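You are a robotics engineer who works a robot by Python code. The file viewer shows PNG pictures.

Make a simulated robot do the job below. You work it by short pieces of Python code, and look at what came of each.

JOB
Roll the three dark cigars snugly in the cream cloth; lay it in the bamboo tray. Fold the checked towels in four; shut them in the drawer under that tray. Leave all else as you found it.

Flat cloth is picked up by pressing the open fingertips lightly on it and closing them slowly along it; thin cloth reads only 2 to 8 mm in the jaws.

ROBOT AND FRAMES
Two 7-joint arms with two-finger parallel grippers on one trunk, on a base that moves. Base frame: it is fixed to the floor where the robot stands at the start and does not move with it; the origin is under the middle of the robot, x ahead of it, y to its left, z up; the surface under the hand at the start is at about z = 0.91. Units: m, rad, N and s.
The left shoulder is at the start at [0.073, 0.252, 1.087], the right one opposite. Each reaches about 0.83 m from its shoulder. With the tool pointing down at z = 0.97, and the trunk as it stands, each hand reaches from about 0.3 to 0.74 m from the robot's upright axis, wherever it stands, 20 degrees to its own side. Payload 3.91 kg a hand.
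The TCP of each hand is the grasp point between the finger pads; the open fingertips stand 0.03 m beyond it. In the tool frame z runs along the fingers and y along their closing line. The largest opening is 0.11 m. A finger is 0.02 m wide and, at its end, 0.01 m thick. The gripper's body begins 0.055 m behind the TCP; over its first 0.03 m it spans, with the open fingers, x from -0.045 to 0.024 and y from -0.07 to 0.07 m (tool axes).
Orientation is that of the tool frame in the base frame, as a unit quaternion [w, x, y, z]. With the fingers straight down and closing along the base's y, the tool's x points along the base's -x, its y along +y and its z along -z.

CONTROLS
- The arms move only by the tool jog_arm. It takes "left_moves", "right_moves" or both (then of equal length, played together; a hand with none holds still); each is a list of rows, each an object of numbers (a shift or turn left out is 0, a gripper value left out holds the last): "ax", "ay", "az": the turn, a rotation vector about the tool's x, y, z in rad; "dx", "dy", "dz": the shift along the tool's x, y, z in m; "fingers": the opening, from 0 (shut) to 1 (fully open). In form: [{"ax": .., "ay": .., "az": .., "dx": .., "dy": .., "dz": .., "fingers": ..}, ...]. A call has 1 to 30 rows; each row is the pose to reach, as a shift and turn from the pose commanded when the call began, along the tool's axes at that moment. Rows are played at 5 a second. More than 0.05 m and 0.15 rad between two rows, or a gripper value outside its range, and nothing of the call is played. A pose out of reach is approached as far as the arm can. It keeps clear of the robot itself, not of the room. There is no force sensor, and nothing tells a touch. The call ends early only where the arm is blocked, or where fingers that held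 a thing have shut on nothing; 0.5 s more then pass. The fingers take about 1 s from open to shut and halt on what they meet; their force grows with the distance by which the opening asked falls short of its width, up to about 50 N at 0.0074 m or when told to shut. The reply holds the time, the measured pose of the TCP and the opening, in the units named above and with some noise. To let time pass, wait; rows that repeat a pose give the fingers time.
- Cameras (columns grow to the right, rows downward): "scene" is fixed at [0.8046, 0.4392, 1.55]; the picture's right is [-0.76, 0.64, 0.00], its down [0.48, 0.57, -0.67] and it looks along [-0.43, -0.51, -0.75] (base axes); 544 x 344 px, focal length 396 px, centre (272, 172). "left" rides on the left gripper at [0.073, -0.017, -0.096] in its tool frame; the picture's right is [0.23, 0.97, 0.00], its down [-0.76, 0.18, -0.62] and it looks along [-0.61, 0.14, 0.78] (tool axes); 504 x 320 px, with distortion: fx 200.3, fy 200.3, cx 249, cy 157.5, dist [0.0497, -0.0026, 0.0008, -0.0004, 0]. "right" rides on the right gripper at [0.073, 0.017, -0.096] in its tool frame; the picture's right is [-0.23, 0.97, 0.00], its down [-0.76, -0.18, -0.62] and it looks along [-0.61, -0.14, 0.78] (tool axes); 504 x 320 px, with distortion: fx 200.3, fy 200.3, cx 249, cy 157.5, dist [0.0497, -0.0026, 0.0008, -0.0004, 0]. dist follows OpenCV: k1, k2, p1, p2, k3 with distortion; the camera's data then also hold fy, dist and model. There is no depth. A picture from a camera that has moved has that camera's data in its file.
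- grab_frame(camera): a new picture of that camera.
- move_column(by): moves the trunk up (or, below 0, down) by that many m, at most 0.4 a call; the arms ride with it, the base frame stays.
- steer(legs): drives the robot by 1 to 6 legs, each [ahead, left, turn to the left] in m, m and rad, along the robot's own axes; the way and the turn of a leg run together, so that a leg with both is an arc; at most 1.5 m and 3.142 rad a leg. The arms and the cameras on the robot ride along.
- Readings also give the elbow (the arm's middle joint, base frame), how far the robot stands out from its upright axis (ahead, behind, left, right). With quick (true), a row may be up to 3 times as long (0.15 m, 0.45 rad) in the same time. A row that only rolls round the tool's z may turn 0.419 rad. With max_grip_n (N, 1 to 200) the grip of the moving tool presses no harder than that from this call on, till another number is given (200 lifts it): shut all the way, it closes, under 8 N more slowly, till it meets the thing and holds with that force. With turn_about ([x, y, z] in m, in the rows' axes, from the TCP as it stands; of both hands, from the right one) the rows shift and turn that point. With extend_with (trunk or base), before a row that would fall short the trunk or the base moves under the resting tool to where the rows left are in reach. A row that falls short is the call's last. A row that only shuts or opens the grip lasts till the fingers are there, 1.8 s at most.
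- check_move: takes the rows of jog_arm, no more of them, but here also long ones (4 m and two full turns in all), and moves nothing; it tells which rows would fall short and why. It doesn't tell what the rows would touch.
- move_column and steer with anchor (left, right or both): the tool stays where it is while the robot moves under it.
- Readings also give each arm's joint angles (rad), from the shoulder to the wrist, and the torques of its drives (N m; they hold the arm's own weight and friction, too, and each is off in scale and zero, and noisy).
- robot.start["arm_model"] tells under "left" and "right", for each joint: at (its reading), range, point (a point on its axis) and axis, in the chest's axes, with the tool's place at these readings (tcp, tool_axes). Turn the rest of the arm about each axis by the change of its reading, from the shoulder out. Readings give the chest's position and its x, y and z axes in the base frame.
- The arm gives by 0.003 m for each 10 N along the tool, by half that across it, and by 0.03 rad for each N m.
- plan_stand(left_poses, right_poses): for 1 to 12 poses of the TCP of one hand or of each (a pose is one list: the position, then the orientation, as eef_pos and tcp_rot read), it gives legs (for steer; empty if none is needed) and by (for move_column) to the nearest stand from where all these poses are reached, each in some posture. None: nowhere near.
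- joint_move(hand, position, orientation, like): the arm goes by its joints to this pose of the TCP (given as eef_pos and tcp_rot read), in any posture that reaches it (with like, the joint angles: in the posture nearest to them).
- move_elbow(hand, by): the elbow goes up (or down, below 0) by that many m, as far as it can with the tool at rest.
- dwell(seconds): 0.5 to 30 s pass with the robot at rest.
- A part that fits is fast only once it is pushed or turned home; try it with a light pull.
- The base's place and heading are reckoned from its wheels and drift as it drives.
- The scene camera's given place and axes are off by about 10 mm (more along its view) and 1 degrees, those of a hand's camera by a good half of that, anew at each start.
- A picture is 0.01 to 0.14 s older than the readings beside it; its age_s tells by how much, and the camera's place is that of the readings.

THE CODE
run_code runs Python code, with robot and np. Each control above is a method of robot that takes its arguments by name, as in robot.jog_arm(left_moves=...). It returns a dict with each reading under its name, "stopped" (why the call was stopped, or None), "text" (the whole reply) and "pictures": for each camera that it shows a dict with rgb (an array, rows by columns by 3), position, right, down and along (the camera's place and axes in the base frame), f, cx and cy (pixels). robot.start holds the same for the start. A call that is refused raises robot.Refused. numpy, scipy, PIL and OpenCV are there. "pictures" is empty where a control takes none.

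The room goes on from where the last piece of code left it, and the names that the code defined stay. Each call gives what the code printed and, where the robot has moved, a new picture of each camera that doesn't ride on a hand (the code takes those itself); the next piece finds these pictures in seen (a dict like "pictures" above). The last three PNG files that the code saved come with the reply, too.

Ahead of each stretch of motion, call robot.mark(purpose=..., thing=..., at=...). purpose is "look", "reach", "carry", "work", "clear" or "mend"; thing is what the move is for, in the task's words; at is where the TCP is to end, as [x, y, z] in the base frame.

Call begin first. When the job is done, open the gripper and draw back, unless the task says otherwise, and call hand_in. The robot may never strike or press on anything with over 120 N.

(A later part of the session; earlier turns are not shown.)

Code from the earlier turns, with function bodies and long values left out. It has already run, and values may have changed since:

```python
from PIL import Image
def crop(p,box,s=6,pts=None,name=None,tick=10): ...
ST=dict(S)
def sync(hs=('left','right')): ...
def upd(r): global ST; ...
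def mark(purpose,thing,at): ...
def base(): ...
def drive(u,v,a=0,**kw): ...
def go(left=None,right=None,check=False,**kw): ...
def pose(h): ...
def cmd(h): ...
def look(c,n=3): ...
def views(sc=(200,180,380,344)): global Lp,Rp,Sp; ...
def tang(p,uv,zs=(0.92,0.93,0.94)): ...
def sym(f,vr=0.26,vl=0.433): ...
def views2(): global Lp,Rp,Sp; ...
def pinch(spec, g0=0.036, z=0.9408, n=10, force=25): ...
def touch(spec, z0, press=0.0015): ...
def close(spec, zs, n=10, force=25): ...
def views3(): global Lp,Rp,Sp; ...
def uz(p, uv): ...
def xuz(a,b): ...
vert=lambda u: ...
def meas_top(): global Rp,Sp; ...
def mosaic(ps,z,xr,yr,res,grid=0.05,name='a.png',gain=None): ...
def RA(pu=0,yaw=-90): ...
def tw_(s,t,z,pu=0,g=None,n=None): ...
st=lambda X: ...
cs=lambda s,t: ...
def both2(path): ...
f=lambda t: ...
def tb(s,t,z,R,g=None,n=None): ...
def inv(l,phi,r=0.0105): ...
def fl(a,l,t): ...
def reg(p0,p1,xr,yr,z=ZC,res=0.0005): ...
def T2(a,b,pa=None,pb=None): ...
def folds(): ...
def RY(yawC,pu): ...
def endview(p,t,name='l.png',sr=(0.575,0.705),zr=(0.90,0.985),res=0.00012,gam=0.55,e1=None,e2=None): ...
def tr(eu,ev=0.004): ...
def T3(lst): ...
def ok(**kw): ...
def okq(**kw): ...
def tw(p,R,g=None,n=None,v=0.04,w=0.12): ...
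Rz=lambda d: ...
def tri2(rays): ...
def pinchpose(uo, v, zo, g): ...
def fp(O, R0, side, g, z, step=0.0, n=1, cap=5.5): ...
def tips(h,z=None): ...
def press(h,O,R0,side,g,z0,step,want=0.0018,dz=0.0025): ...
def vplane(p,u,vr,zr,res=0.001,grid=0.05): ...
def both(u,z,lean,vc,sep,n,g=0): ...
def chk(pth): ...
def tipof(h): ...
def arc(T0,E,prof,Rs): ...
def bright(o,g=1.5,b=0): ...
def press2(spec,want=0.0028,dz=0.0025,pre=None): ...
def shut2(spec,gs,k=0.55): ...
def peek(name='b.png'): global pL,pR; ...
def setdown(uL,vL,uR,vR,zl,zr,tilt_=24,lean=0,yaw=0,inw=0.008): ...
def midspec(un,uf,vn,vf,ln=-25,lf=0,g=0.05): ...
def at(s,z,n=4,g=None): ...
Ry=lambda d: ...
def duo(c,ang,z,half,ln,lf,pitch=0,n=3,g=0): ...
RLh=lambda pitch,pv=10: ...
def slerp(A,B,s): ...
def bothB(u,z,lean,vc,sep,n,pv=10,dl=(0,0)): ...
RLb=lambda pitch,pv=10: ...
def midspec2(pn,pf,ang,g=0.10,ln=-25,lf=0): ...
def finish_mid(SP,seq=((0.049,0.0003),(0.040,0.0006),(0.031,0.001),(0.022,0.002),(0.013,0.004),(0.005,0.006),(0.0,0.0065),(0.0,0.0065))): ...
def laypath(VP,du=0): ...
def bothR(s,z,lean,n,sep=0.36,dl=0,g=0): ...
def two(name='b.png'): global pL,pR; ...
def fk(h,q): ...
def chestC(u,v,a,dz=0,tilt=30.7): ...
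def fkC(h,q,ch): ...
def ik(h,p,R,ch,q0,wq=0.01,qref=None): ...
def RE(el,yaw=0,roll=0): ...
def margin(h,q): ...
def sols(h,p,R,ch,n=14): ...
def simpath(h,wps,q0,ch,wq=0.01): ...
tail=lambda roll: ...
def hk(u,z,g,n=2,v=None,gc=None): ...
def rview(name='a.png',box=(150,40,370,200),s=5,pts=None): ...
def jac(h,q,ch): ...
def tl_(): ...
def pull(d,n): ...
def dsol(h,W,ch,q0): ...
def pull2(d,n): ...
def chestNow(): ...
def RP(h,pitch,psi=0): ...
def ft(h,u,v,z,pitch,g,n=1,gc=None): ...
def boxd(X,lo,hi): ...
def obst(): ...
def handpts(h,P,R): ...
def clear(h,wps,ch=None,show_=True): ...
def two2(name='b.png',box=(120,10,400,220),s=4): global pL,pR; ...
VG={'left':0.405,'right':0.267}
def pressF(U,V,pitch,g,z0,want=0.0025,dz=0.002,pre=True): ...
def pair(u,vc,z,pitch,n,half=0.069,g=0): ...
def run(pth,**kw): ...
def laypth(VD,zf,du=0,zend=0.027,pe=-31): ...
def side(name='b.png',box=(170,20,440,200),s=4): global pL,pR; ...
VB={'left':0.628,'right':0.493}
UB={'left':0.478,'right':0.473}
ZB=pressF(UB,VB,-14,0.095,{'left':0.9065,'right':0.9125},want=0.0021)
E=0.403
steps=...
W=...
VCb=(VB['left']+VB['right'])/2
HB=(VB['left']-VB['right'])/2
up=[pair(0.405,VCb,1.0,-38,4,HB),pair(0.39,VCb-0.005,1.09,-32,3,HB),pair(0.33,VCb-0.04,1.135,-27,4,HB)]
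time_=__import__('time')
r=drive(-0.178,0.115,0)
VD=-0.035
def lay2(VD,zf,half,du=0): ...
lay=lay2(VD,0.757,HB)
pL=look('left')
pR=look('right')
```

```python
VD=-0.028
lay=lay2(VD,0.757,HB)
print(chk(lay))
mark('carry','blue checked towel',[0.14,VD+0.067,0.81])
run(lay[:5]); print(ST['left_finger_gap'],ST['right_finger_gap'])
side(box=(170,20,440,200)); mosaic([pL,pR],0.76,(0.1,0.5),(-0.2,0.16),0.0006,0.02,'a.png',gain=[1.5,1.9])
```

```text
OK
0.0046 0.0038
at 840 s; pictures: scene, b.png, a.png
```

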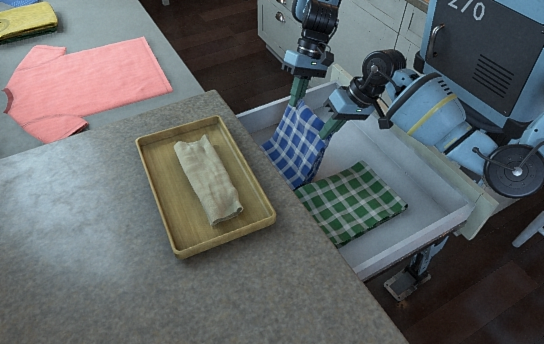

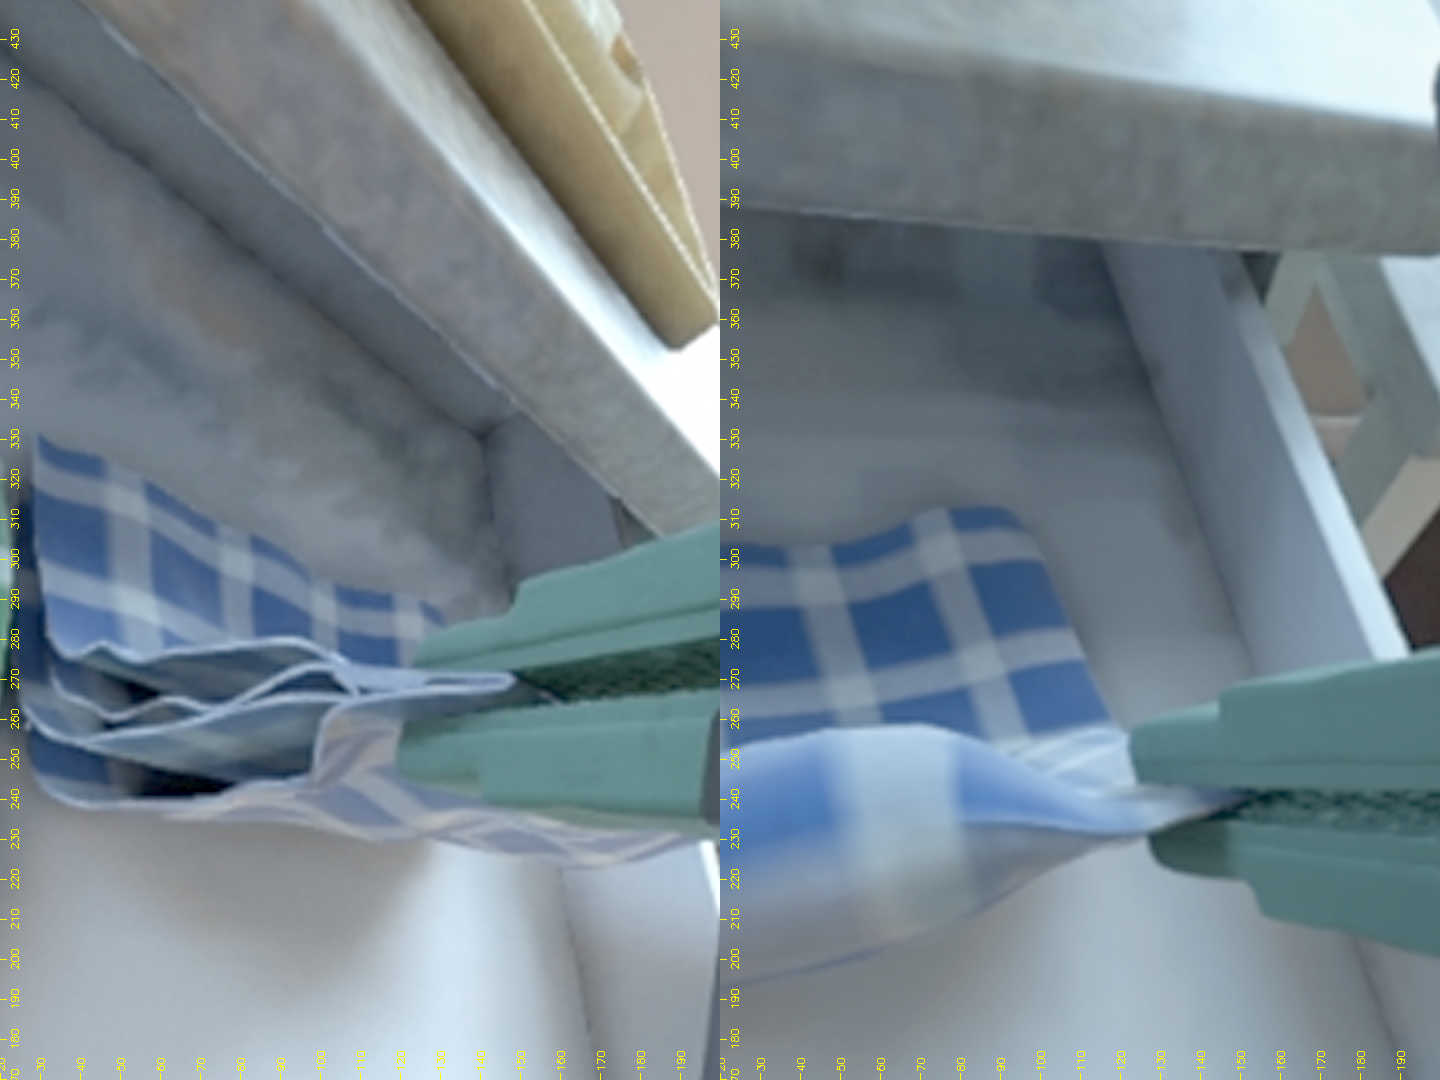

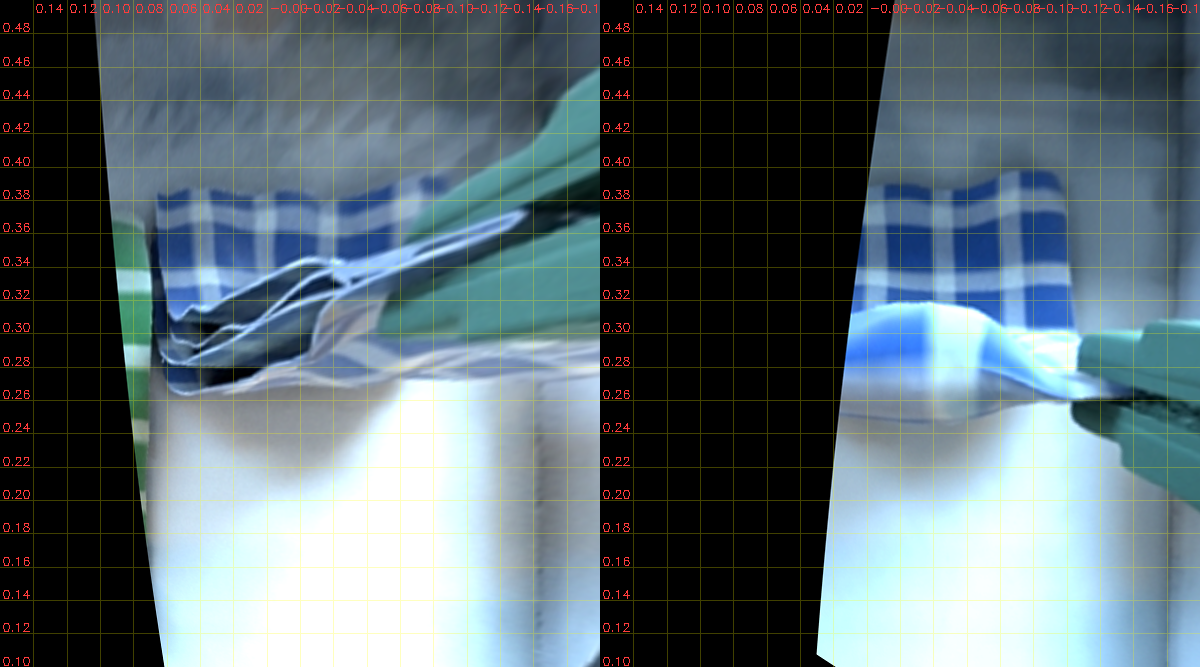

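```python
VD=-0.033
lay=lay2(VD,0.757,HB)
rel=[pair(0.146,VD,0.789,-15,2,HB,g=0.026),pair(0.134,VD,0.812,-15,2,HB,g=0.05),pair(0.152,VD,0.865,-16,2,HB,g=0.06),pair(0.27,VD+0.04,0.96,-16,4,HB,g=0.085)]
print(chk(lay[5:]+rel)); clear('right',[b for a,b in lay[5:]+rel]); clear('left',[a for a,b in lay[5:]+rel])
run(lay[5:])
for h in VG: print(h,np.round((pose(h)[0]-cmd(h)[0])*1000,1),ST[h+'_finger_gap'])
side('c.png')
mark('clear','blue checked towel',[0.27,VD+0.11,1.0])
run(rel)
side(box=(60,0,440,200),s=3); mosaic([pL,pR],0.762,(0.04,0.45),(-0.2,0.16),0.0006,0.02,'a.png',gain=[1.3,1.6])
```

```text
OK
right 19 {('front', 'hand'): (0.022, 12), ('front', 'arm'): (0.057, 8), ('sideR', 'hand'): (0.006, 9)}
left 19 {('front', 'hand'): (0.021, 12), ('front', 'arm'): (0.027, 11)}
left [-0.4  0.6 -0.5] 0.0046
right [-1.   0.5  0.2] 0.0038
at 845 s; pictures: scene, c.png, b.png, a.png
```

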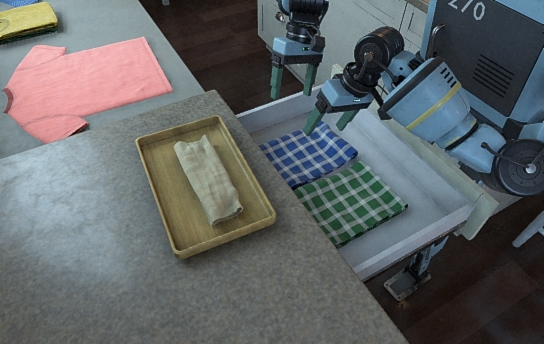

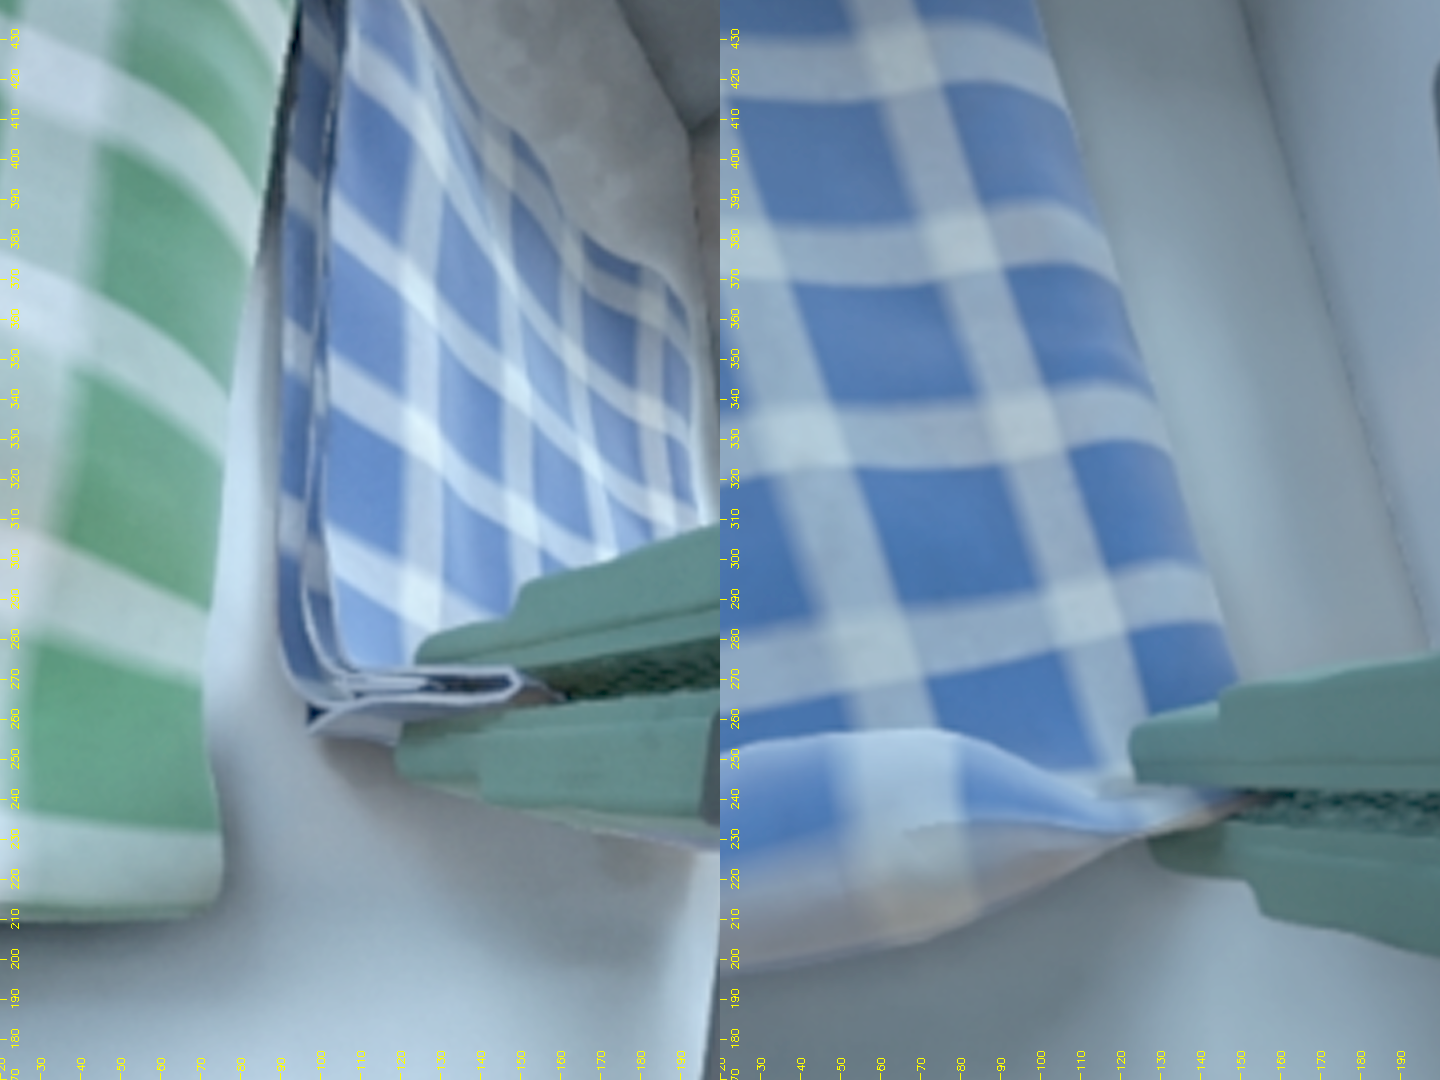

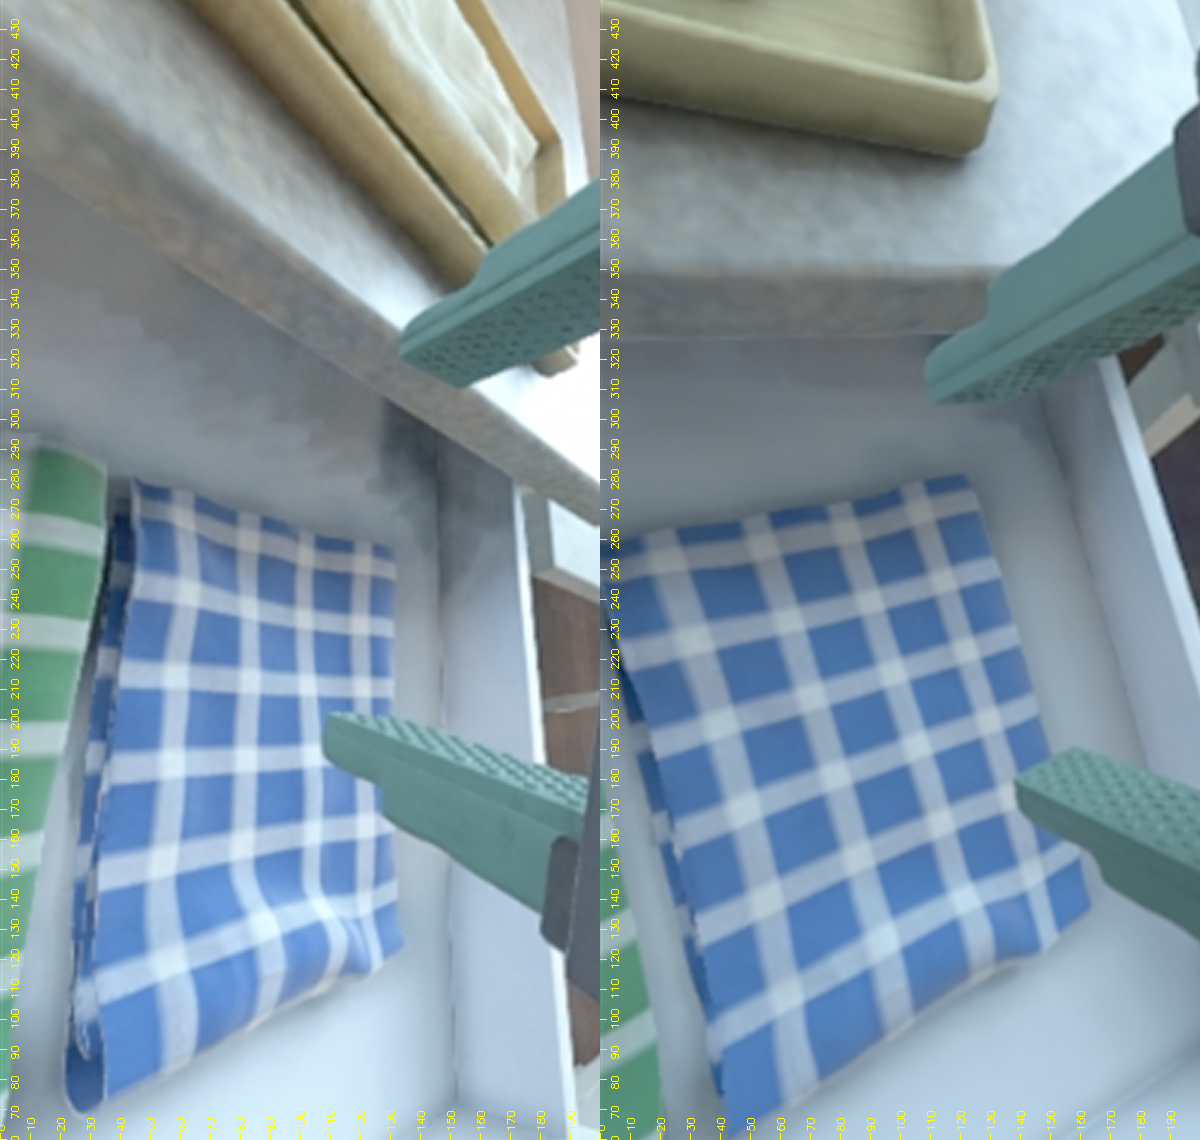

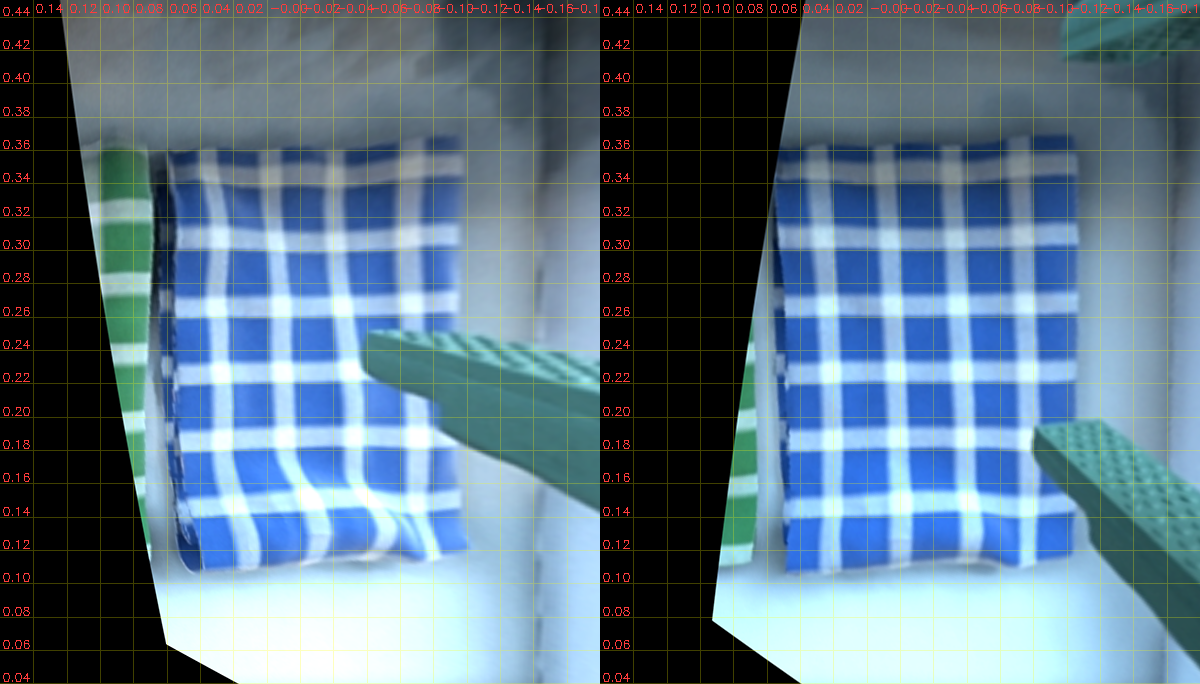

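```python
def drive2(pts):
    u0,v0,a0=base(); legs=[]
    for u,v,a in pts:
        d=np.array([u-u0,v-v0]); c,s=np.cos(a0),np.sin(a0); d=np.array([c*d[0]+s*d[1],-s*d[0]+c*d[1]]); t=a-a0
        M=np.eye(2) if abs(t)<1e-4 else np.array([[np.sin(t)/t,-(1-np.cos(t))/t],[(1-np.cos(t))/t,np.sin(t)/t]])
        l=np.linalg.solve(M,d); legs.append([float(l[0]),float(l[1]),float(t)]); u0,v0,a0=u,v,a
    r=robot.steer(legs=legs); upd(r); sync(); print('base',np.round(base(),4),r['stopped']); return r
ch2=(np.array([0.10-0.004,1.09,1.2514]),Ry(10.6)@np.eye(3)); print(np.round(ch2[1],2),np.round(chestNow()[1],2))
SPm=midspec2((0.543,1.0),(0.675,0.989),-4.5,ln=-22,lf=2)
for h in SPm:
    w=at(SPm[h],0.912); q,e=ik(h,w['p'],w['R'],ch2,np.array([1.9,0.3,-1.4,1.2,1.5*(1 if h=='left' else -1),1.6*(-1 if h=='left' else 1),0.4 if h=='left' else -2.2]),0.005); print(h,np.round(q,2),e,np.round(margin(h,q).min(),2))
mark('reach','red checked towel (middle)',[0.55,1.0,0.98])
drive2([(-0.165,0.68,0),(0.10,1.09,0)])
print(tipof('left'),tipof('right'))
two2(box=(0,0,504,230),s=2); mosaic([pL,pR],0.914,(0.38,0.80),(0.66,1.29),0.0007,0.05,'a.png',gain=[1,1.3])
```

```text
[[ 0.98  0.    0.18]
 [ 0.    1.    0.  ]
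 [-0.18  0.    0.98]] [[ 0.98 -0.    0.18]
 [ 0.    1.    0.  ]
 [-0.18  0.    0.98]]
left [ 1.43  0.   -1.6   1.56  0.86 -1.51  1.51] 2.7753746366883665e-05 0.4
right [ 1.57  0.2  -1.61  0.94 -1.65  1.43 -2.31] 9.334974569121768e-06 0.58
base [ 0.1137  1.0798 -0.0147] None
[0.5669 1.0337 0.9542] [0.5639 0.8972 0.9602]
at 854 s; pictures: scene, b.png, a.png
```

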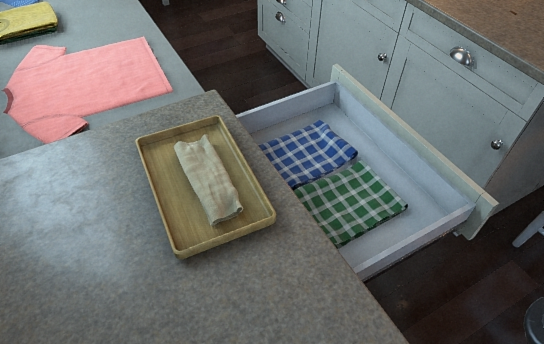

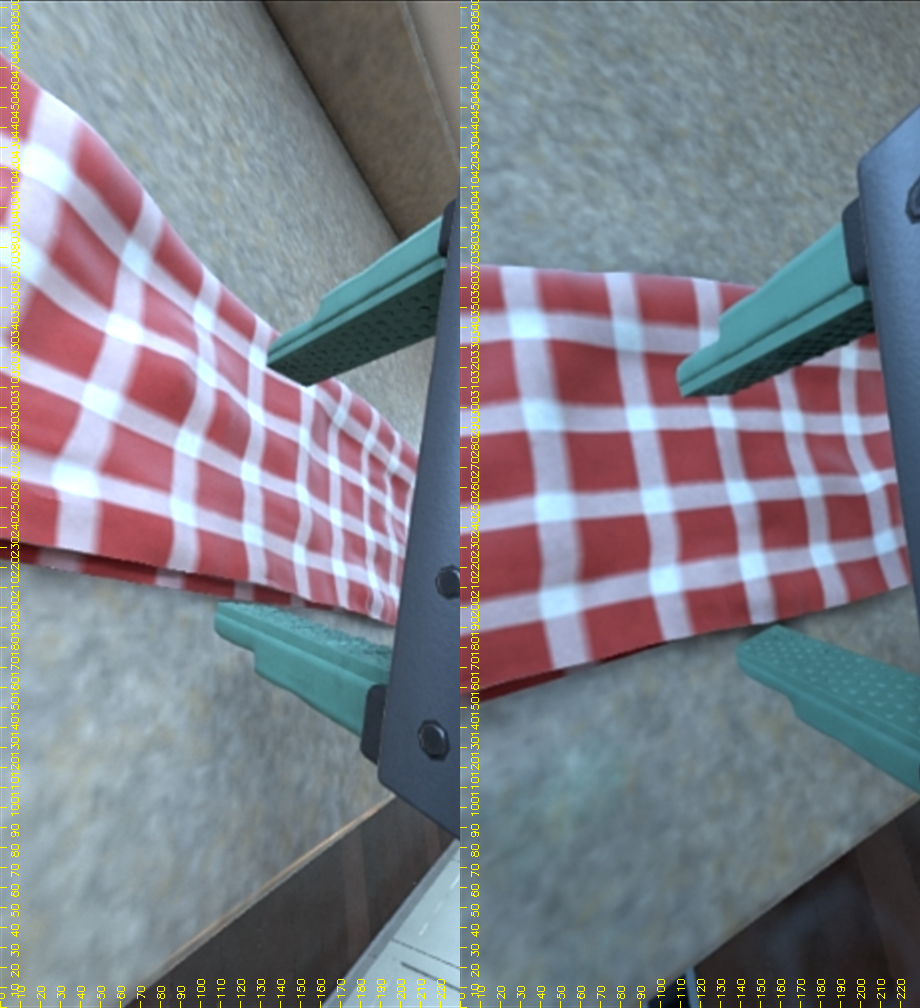

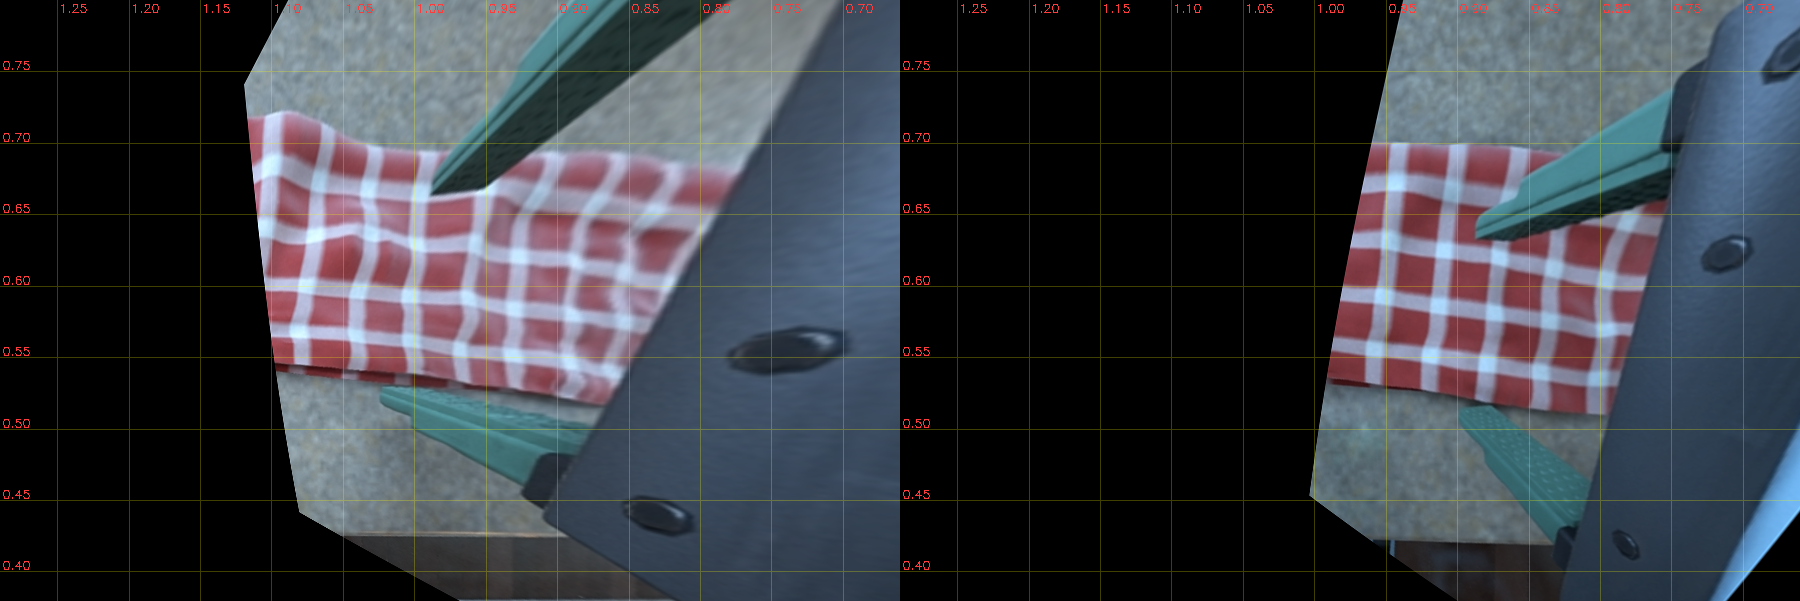

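```python
pth=[duo((0.585,0.975),-60,0.995,0.072,-15,9,-10,5,0.09),duo((0.605,0.985),-28,1.005,0.072,-19,5,-3,5,0.1),duo((0.615,0.99),-4.5,0.995,0.068,-22,2,0,4,0.1)]
print(chk(pth)); run(pth)
two(); mosaic([pL,pR],0.914,(0.44,0.80),(0.68,1.31),0.0007,0.05,'a.png',gain=[1,1.3])
```

```text
OK
at 858 s; pictures: scene, b.png, a.png
```

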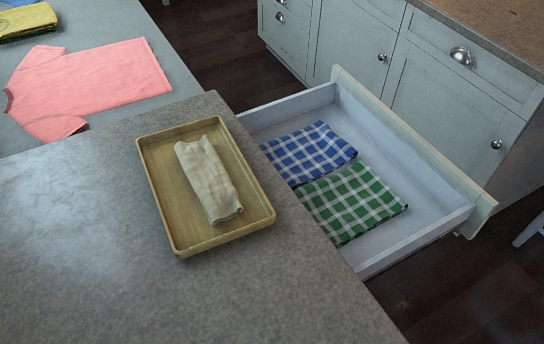

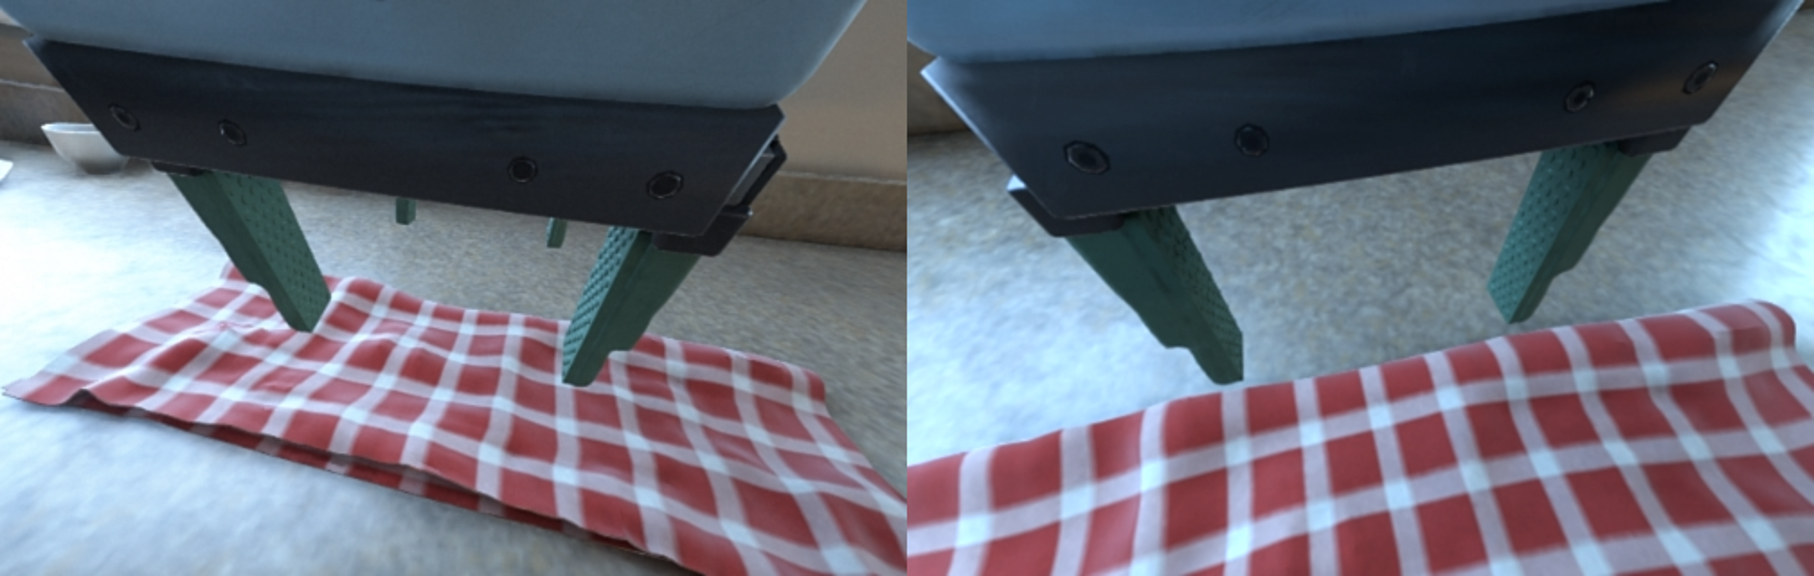

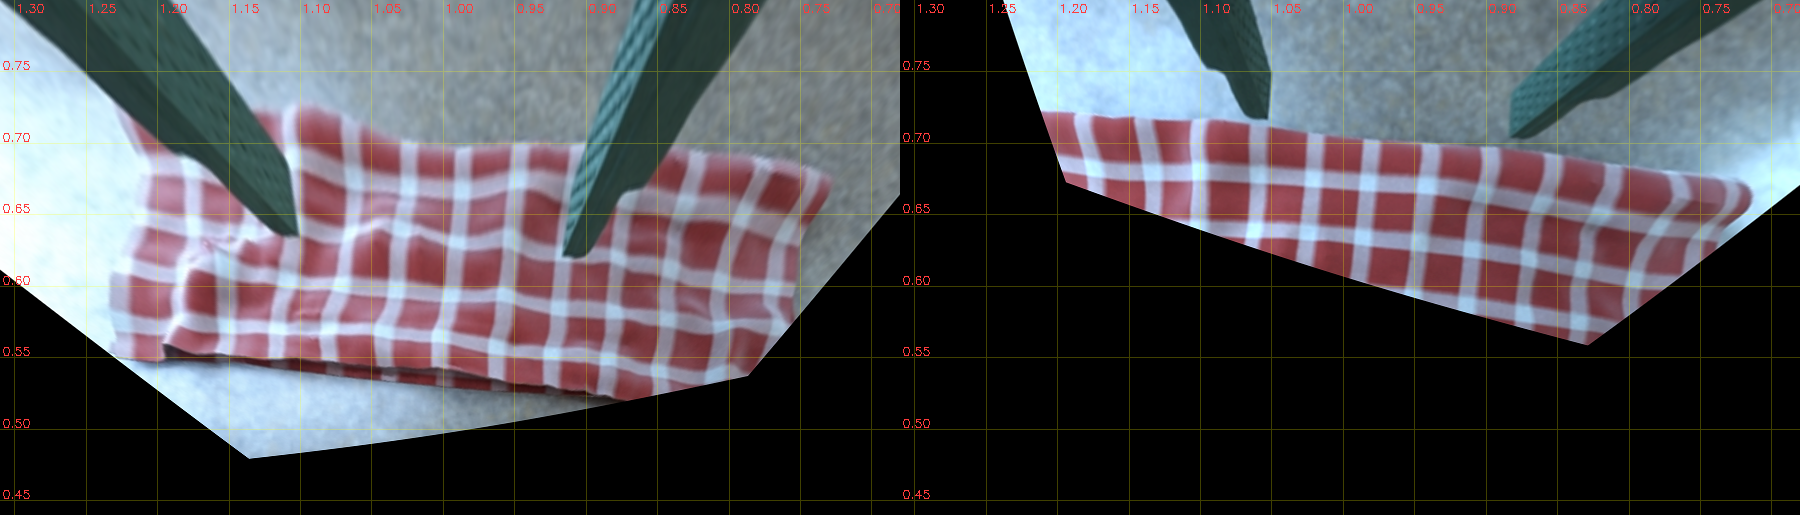

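```python
sync()
pn=np.array([0.556,1.003]); pf=np.array([0.682,0.986]); angm=-6
SP=midspec2(pn,pf,angm,ln=-24,lf=3)
SP['left']['z']=0.908; SP['right']['z']=0.912
print(okq(left=[at(SP['left'],0.93,3),at(SP['left'],0.904,2)],right=[at(SP['right'],0.93,3),at(SP['right'],0.908,2)]))
mark('work','red checked towel (pinch its middle)',[0.55,1.0,0.935])
go(left=[at(SP['left'],0.94,3)],right=[at(SP['right'],0.94,3)])
for h in SP: print(h,np.round((pose(h)[0]-cmd(h)[0])*1000,1))
press2(SP,want=0.004)
print({h:SP[h]['z'] for h in SP})
shut2(SP,[0.093,0.086,0.079,0.072,0.065,0.058])
def peek2(name='b.png',box=(130,30,380,200),s=3):
    global pL,pR
    pL=look('left'); pR=look('right')
    o1=bright(crop(pR,box,s),1.4); o2=bright(crop(pL,box,s),1.1); Image.fromarray(np.concatenate([o2[::-1,::-1],o1[::-1,::-1]],1)).save(name)
peek2()
```

```text
OK
left [ 1.   0.5 -0. ]
right [-0.2 -0.  -0.2]
left z 0.9080 give 1.3
right z 0.9120 give 1.3
{'left': np.float64(0.9052897430321157), 'right': np.float64(0.909343120124445)}
{'left': 0.0568, 'right': 0.0565}
at 868 s; pictures: scene, b.png
```

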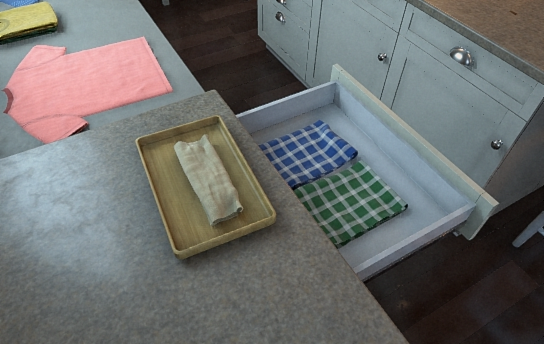

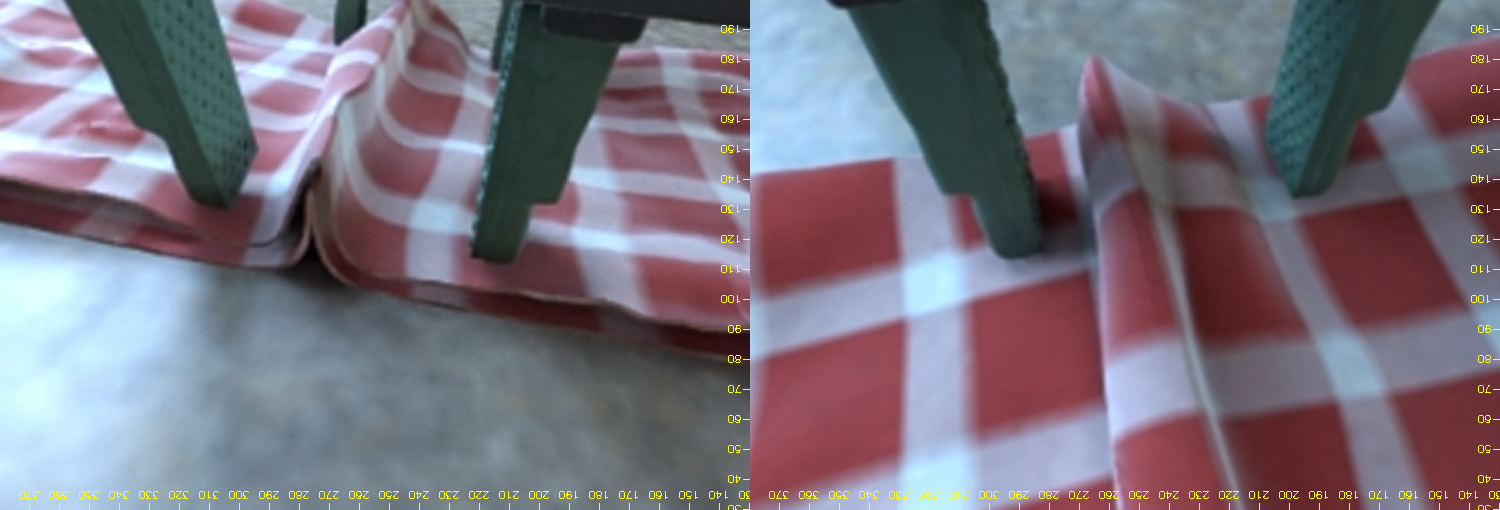

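```python
finish_mid(SP)
print(ST['left_finger_gap'],ST['right_finger_gap'])
cm=(pn+pf)/2; hf=np.linalg.norm(pf-pn)/2; print(cm,hf)
mark('carry','red checked towel (second fold)',[0.55,1.0,1.2])
run([duo(cm,angm,0.97,hf,-24,3,0,3)])
print(ST['left_finger_gap'],ST['right_finger_gap']); peek2()
```

```text
0.0043 0.0113
[0.619  0.9945] 0.06357082664241515
0.0043 0.0113
at 872 s; pictures: scene, b.png
```

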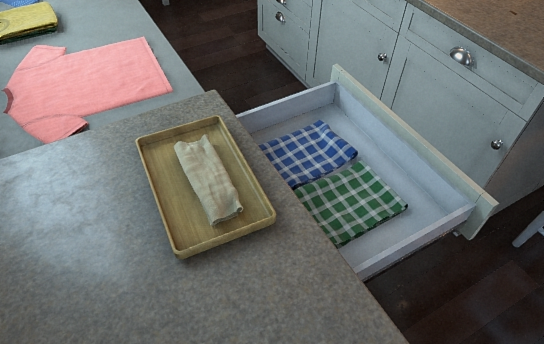

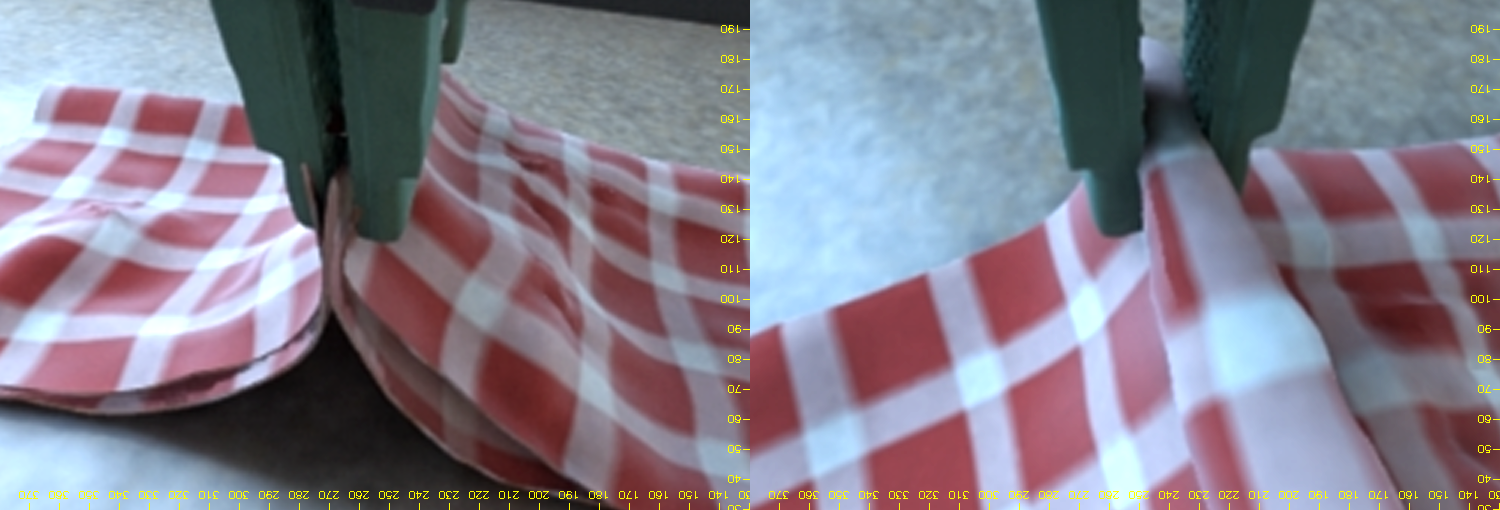

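```python
pR=look('right',6); o=crop(pR,(170,60,310,200),8); o=(255*(o/255.)**0.6).astype(np.uint8); Image.fromarray(o[::-1,::-1]).save('a.png')
pL=look('left',6); o=crop(pL,(190,70,330,210),8); o=(255*(o/255.)**0.6).astype(np.uint8); Image.fromarray(o[::-1,::-1]).save('b.png')
r=robot.grab_frame(camera='right'); print(r.keys() if hasattr(r,'keys') else r); print(r.get('right_finger_gap'))
```

```text
dict_keys(['stopped', 'text', 'taken', 'pictures'])
None
at 872 s; pictures: a.png, b.png
```

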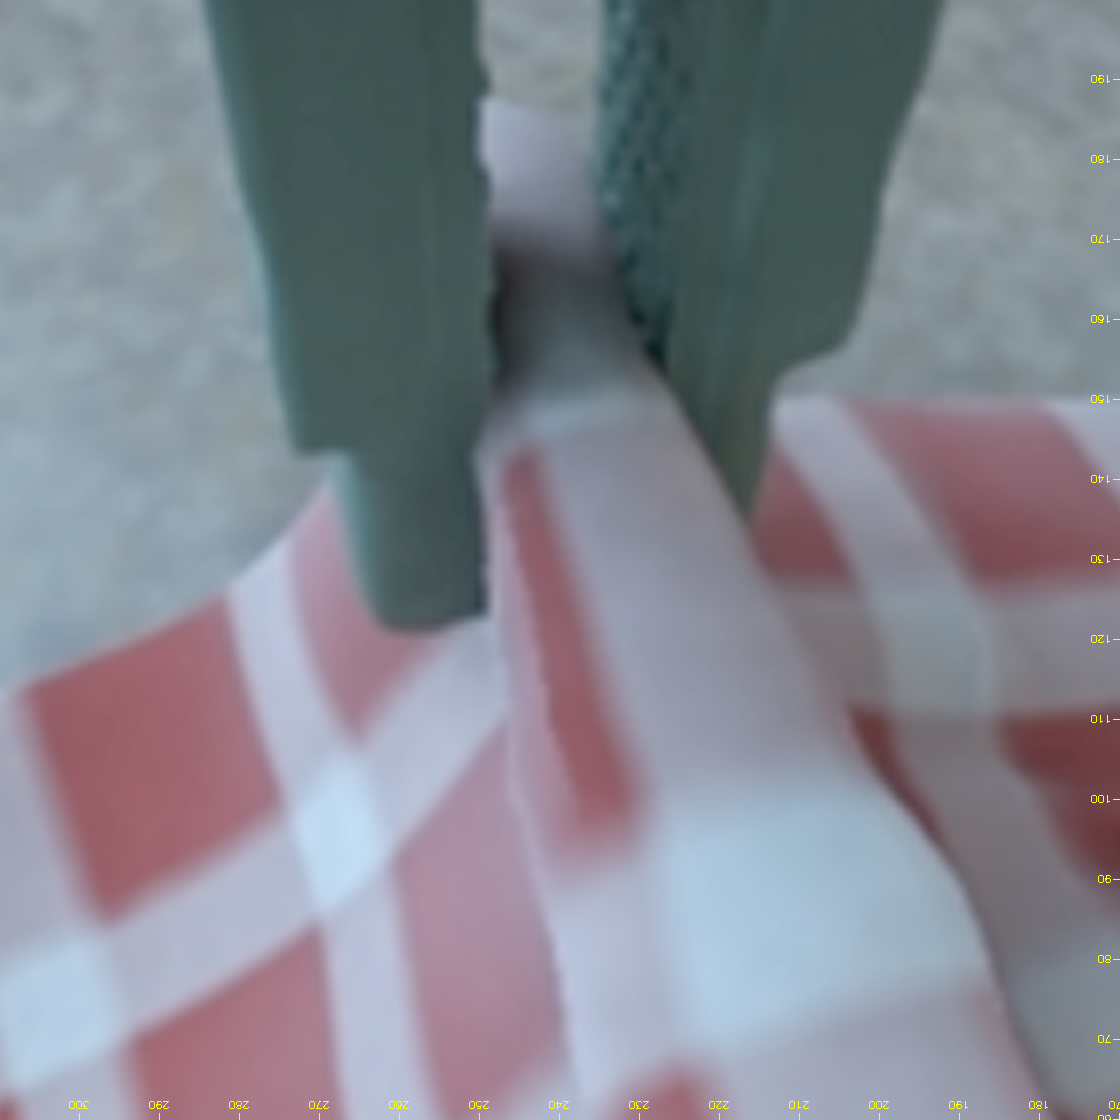

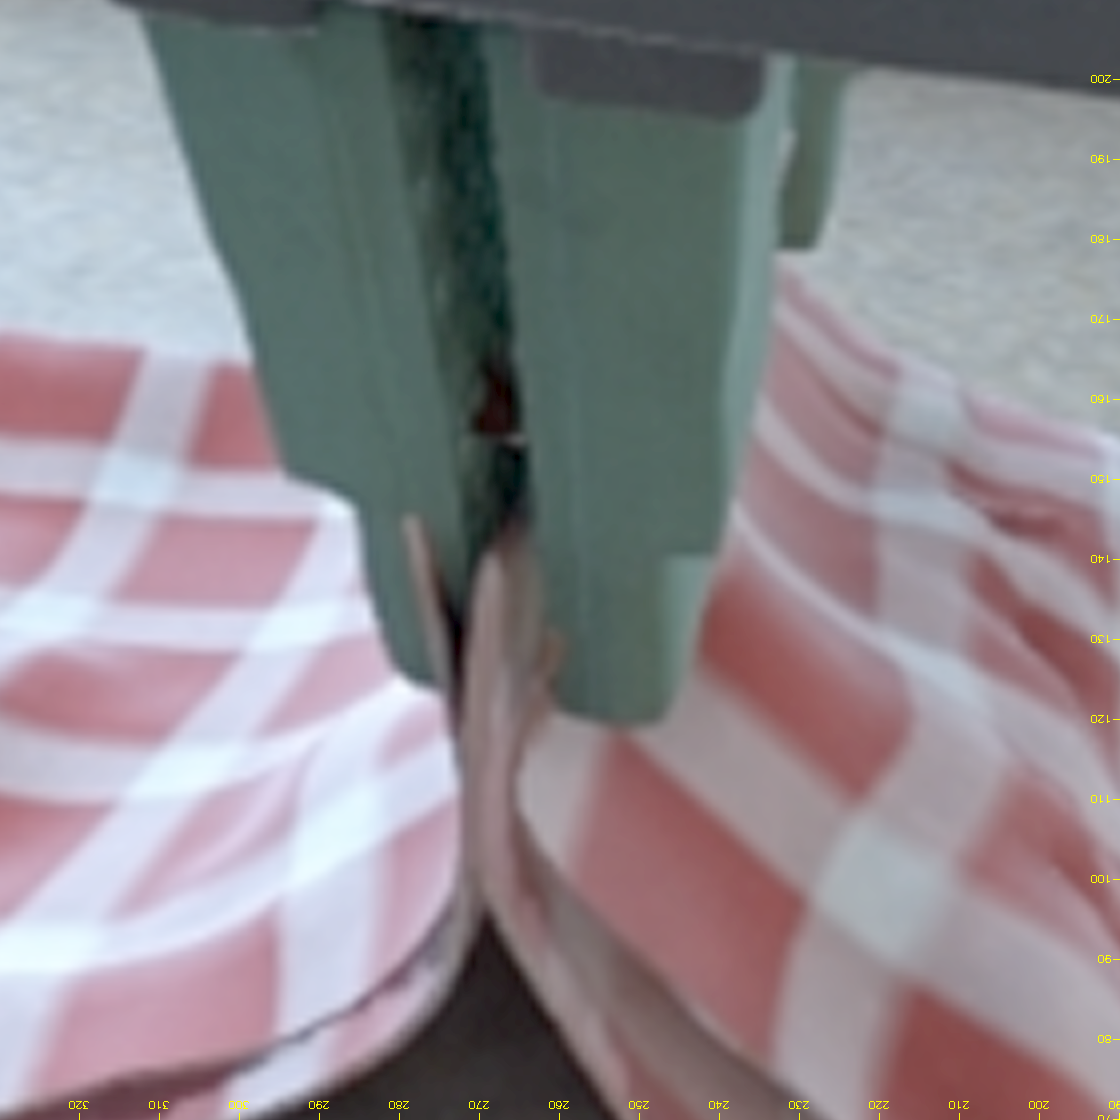

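```python
pth=[duo(cm,angm,1.05,hf,-24,3,0,3),duo(cm+np.array([-0.003,0]),angm,1.135,hf,-24,3,0,3),duo((0.612,0.985),-35,1.15,hf,-21,6,-6,4),duo((0.612,0.975),-65,1.15,hf,-18,9,-15,4),duo((0.612,0.968),-90,1.14,hf,-16,11,-24,4)]
print(chk(pth))
if chk(pth)=='OK':
    run(pth,max_grip_n=32); print(ST['left_finger_gap'],ST['right_finger_gap'])
    side(box=(60,0,400,200),s=3)
```

```text
OK
0.0041 0.0035
at 877 s; pictures: scene, b.png
```

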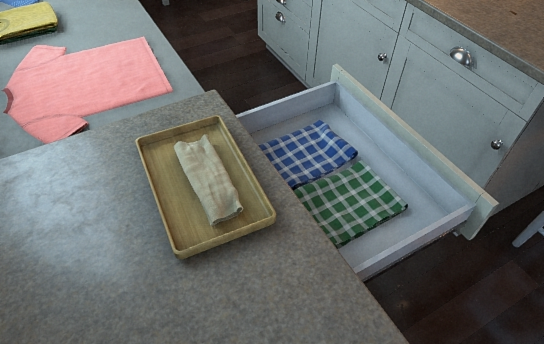

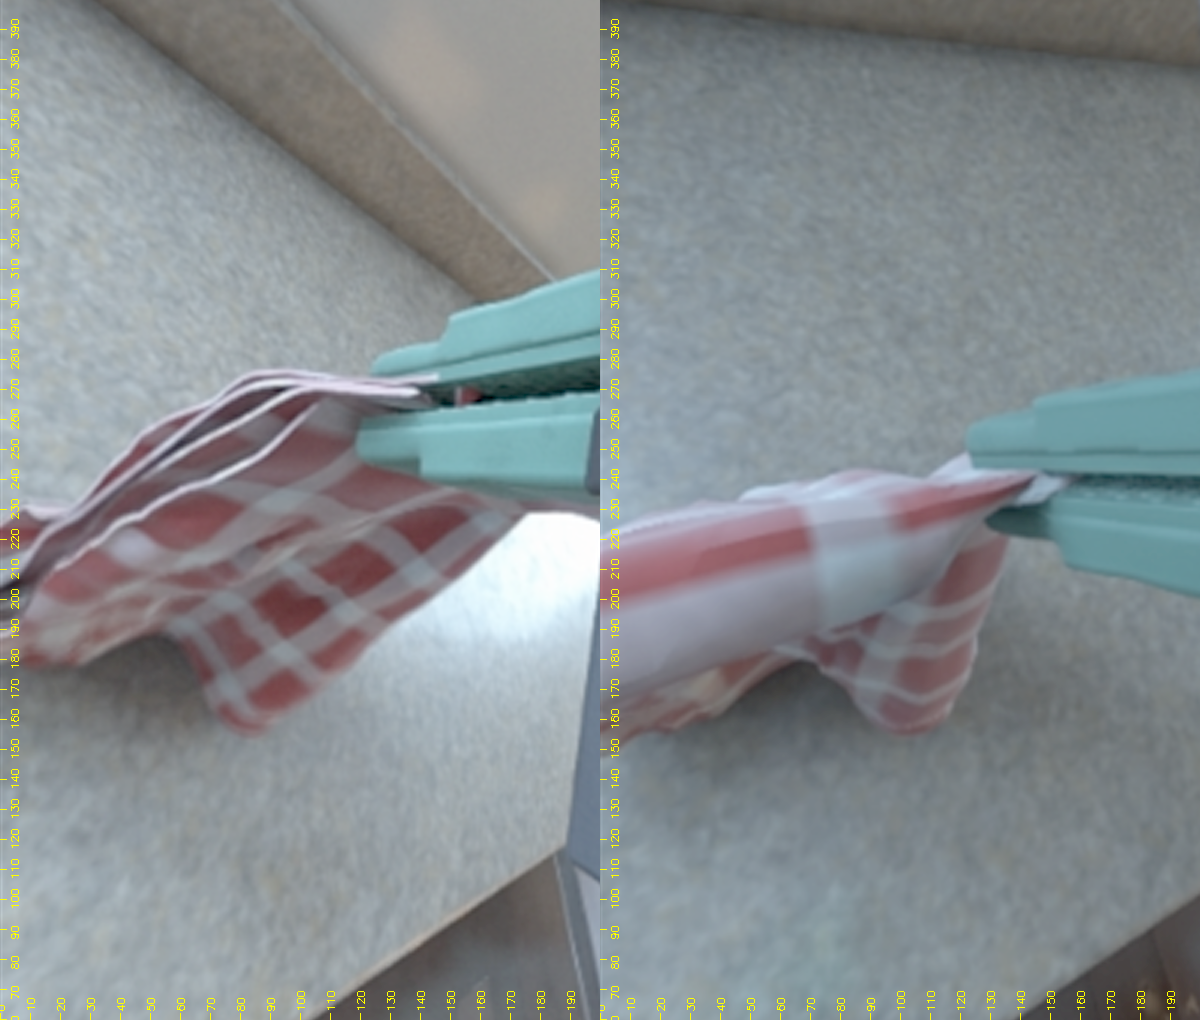

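```python
mark('carry','red checked towel',[0.14,0.235,0.82])
drive2([(-0.165,0.70,0),(-0.18,0.315,0)])
print(tipof('left'),tipof('right'),ST['left_finger_gap'],ST['right_finger_gap'])
time_.sleep(1.0)
pL=look('left'); pR=look('right'); mosaic([pL,pR],0.765,(-0.05,0.5),(-0.25,0.42),0.0008,0.05,'a.png',gain=[0.9,1.0])
pS=look('scene'); crop(pS,(200,20,500,280),4,name='b.png')
```

```text
base [-0.1887  0.3157 -0.0097] None
[0.3107 0.2707 1.1406] [0.3109 0.1438 1.1386] 0.0041 0.0035
at 886 s; pictures: scene, a.png, b.png
```

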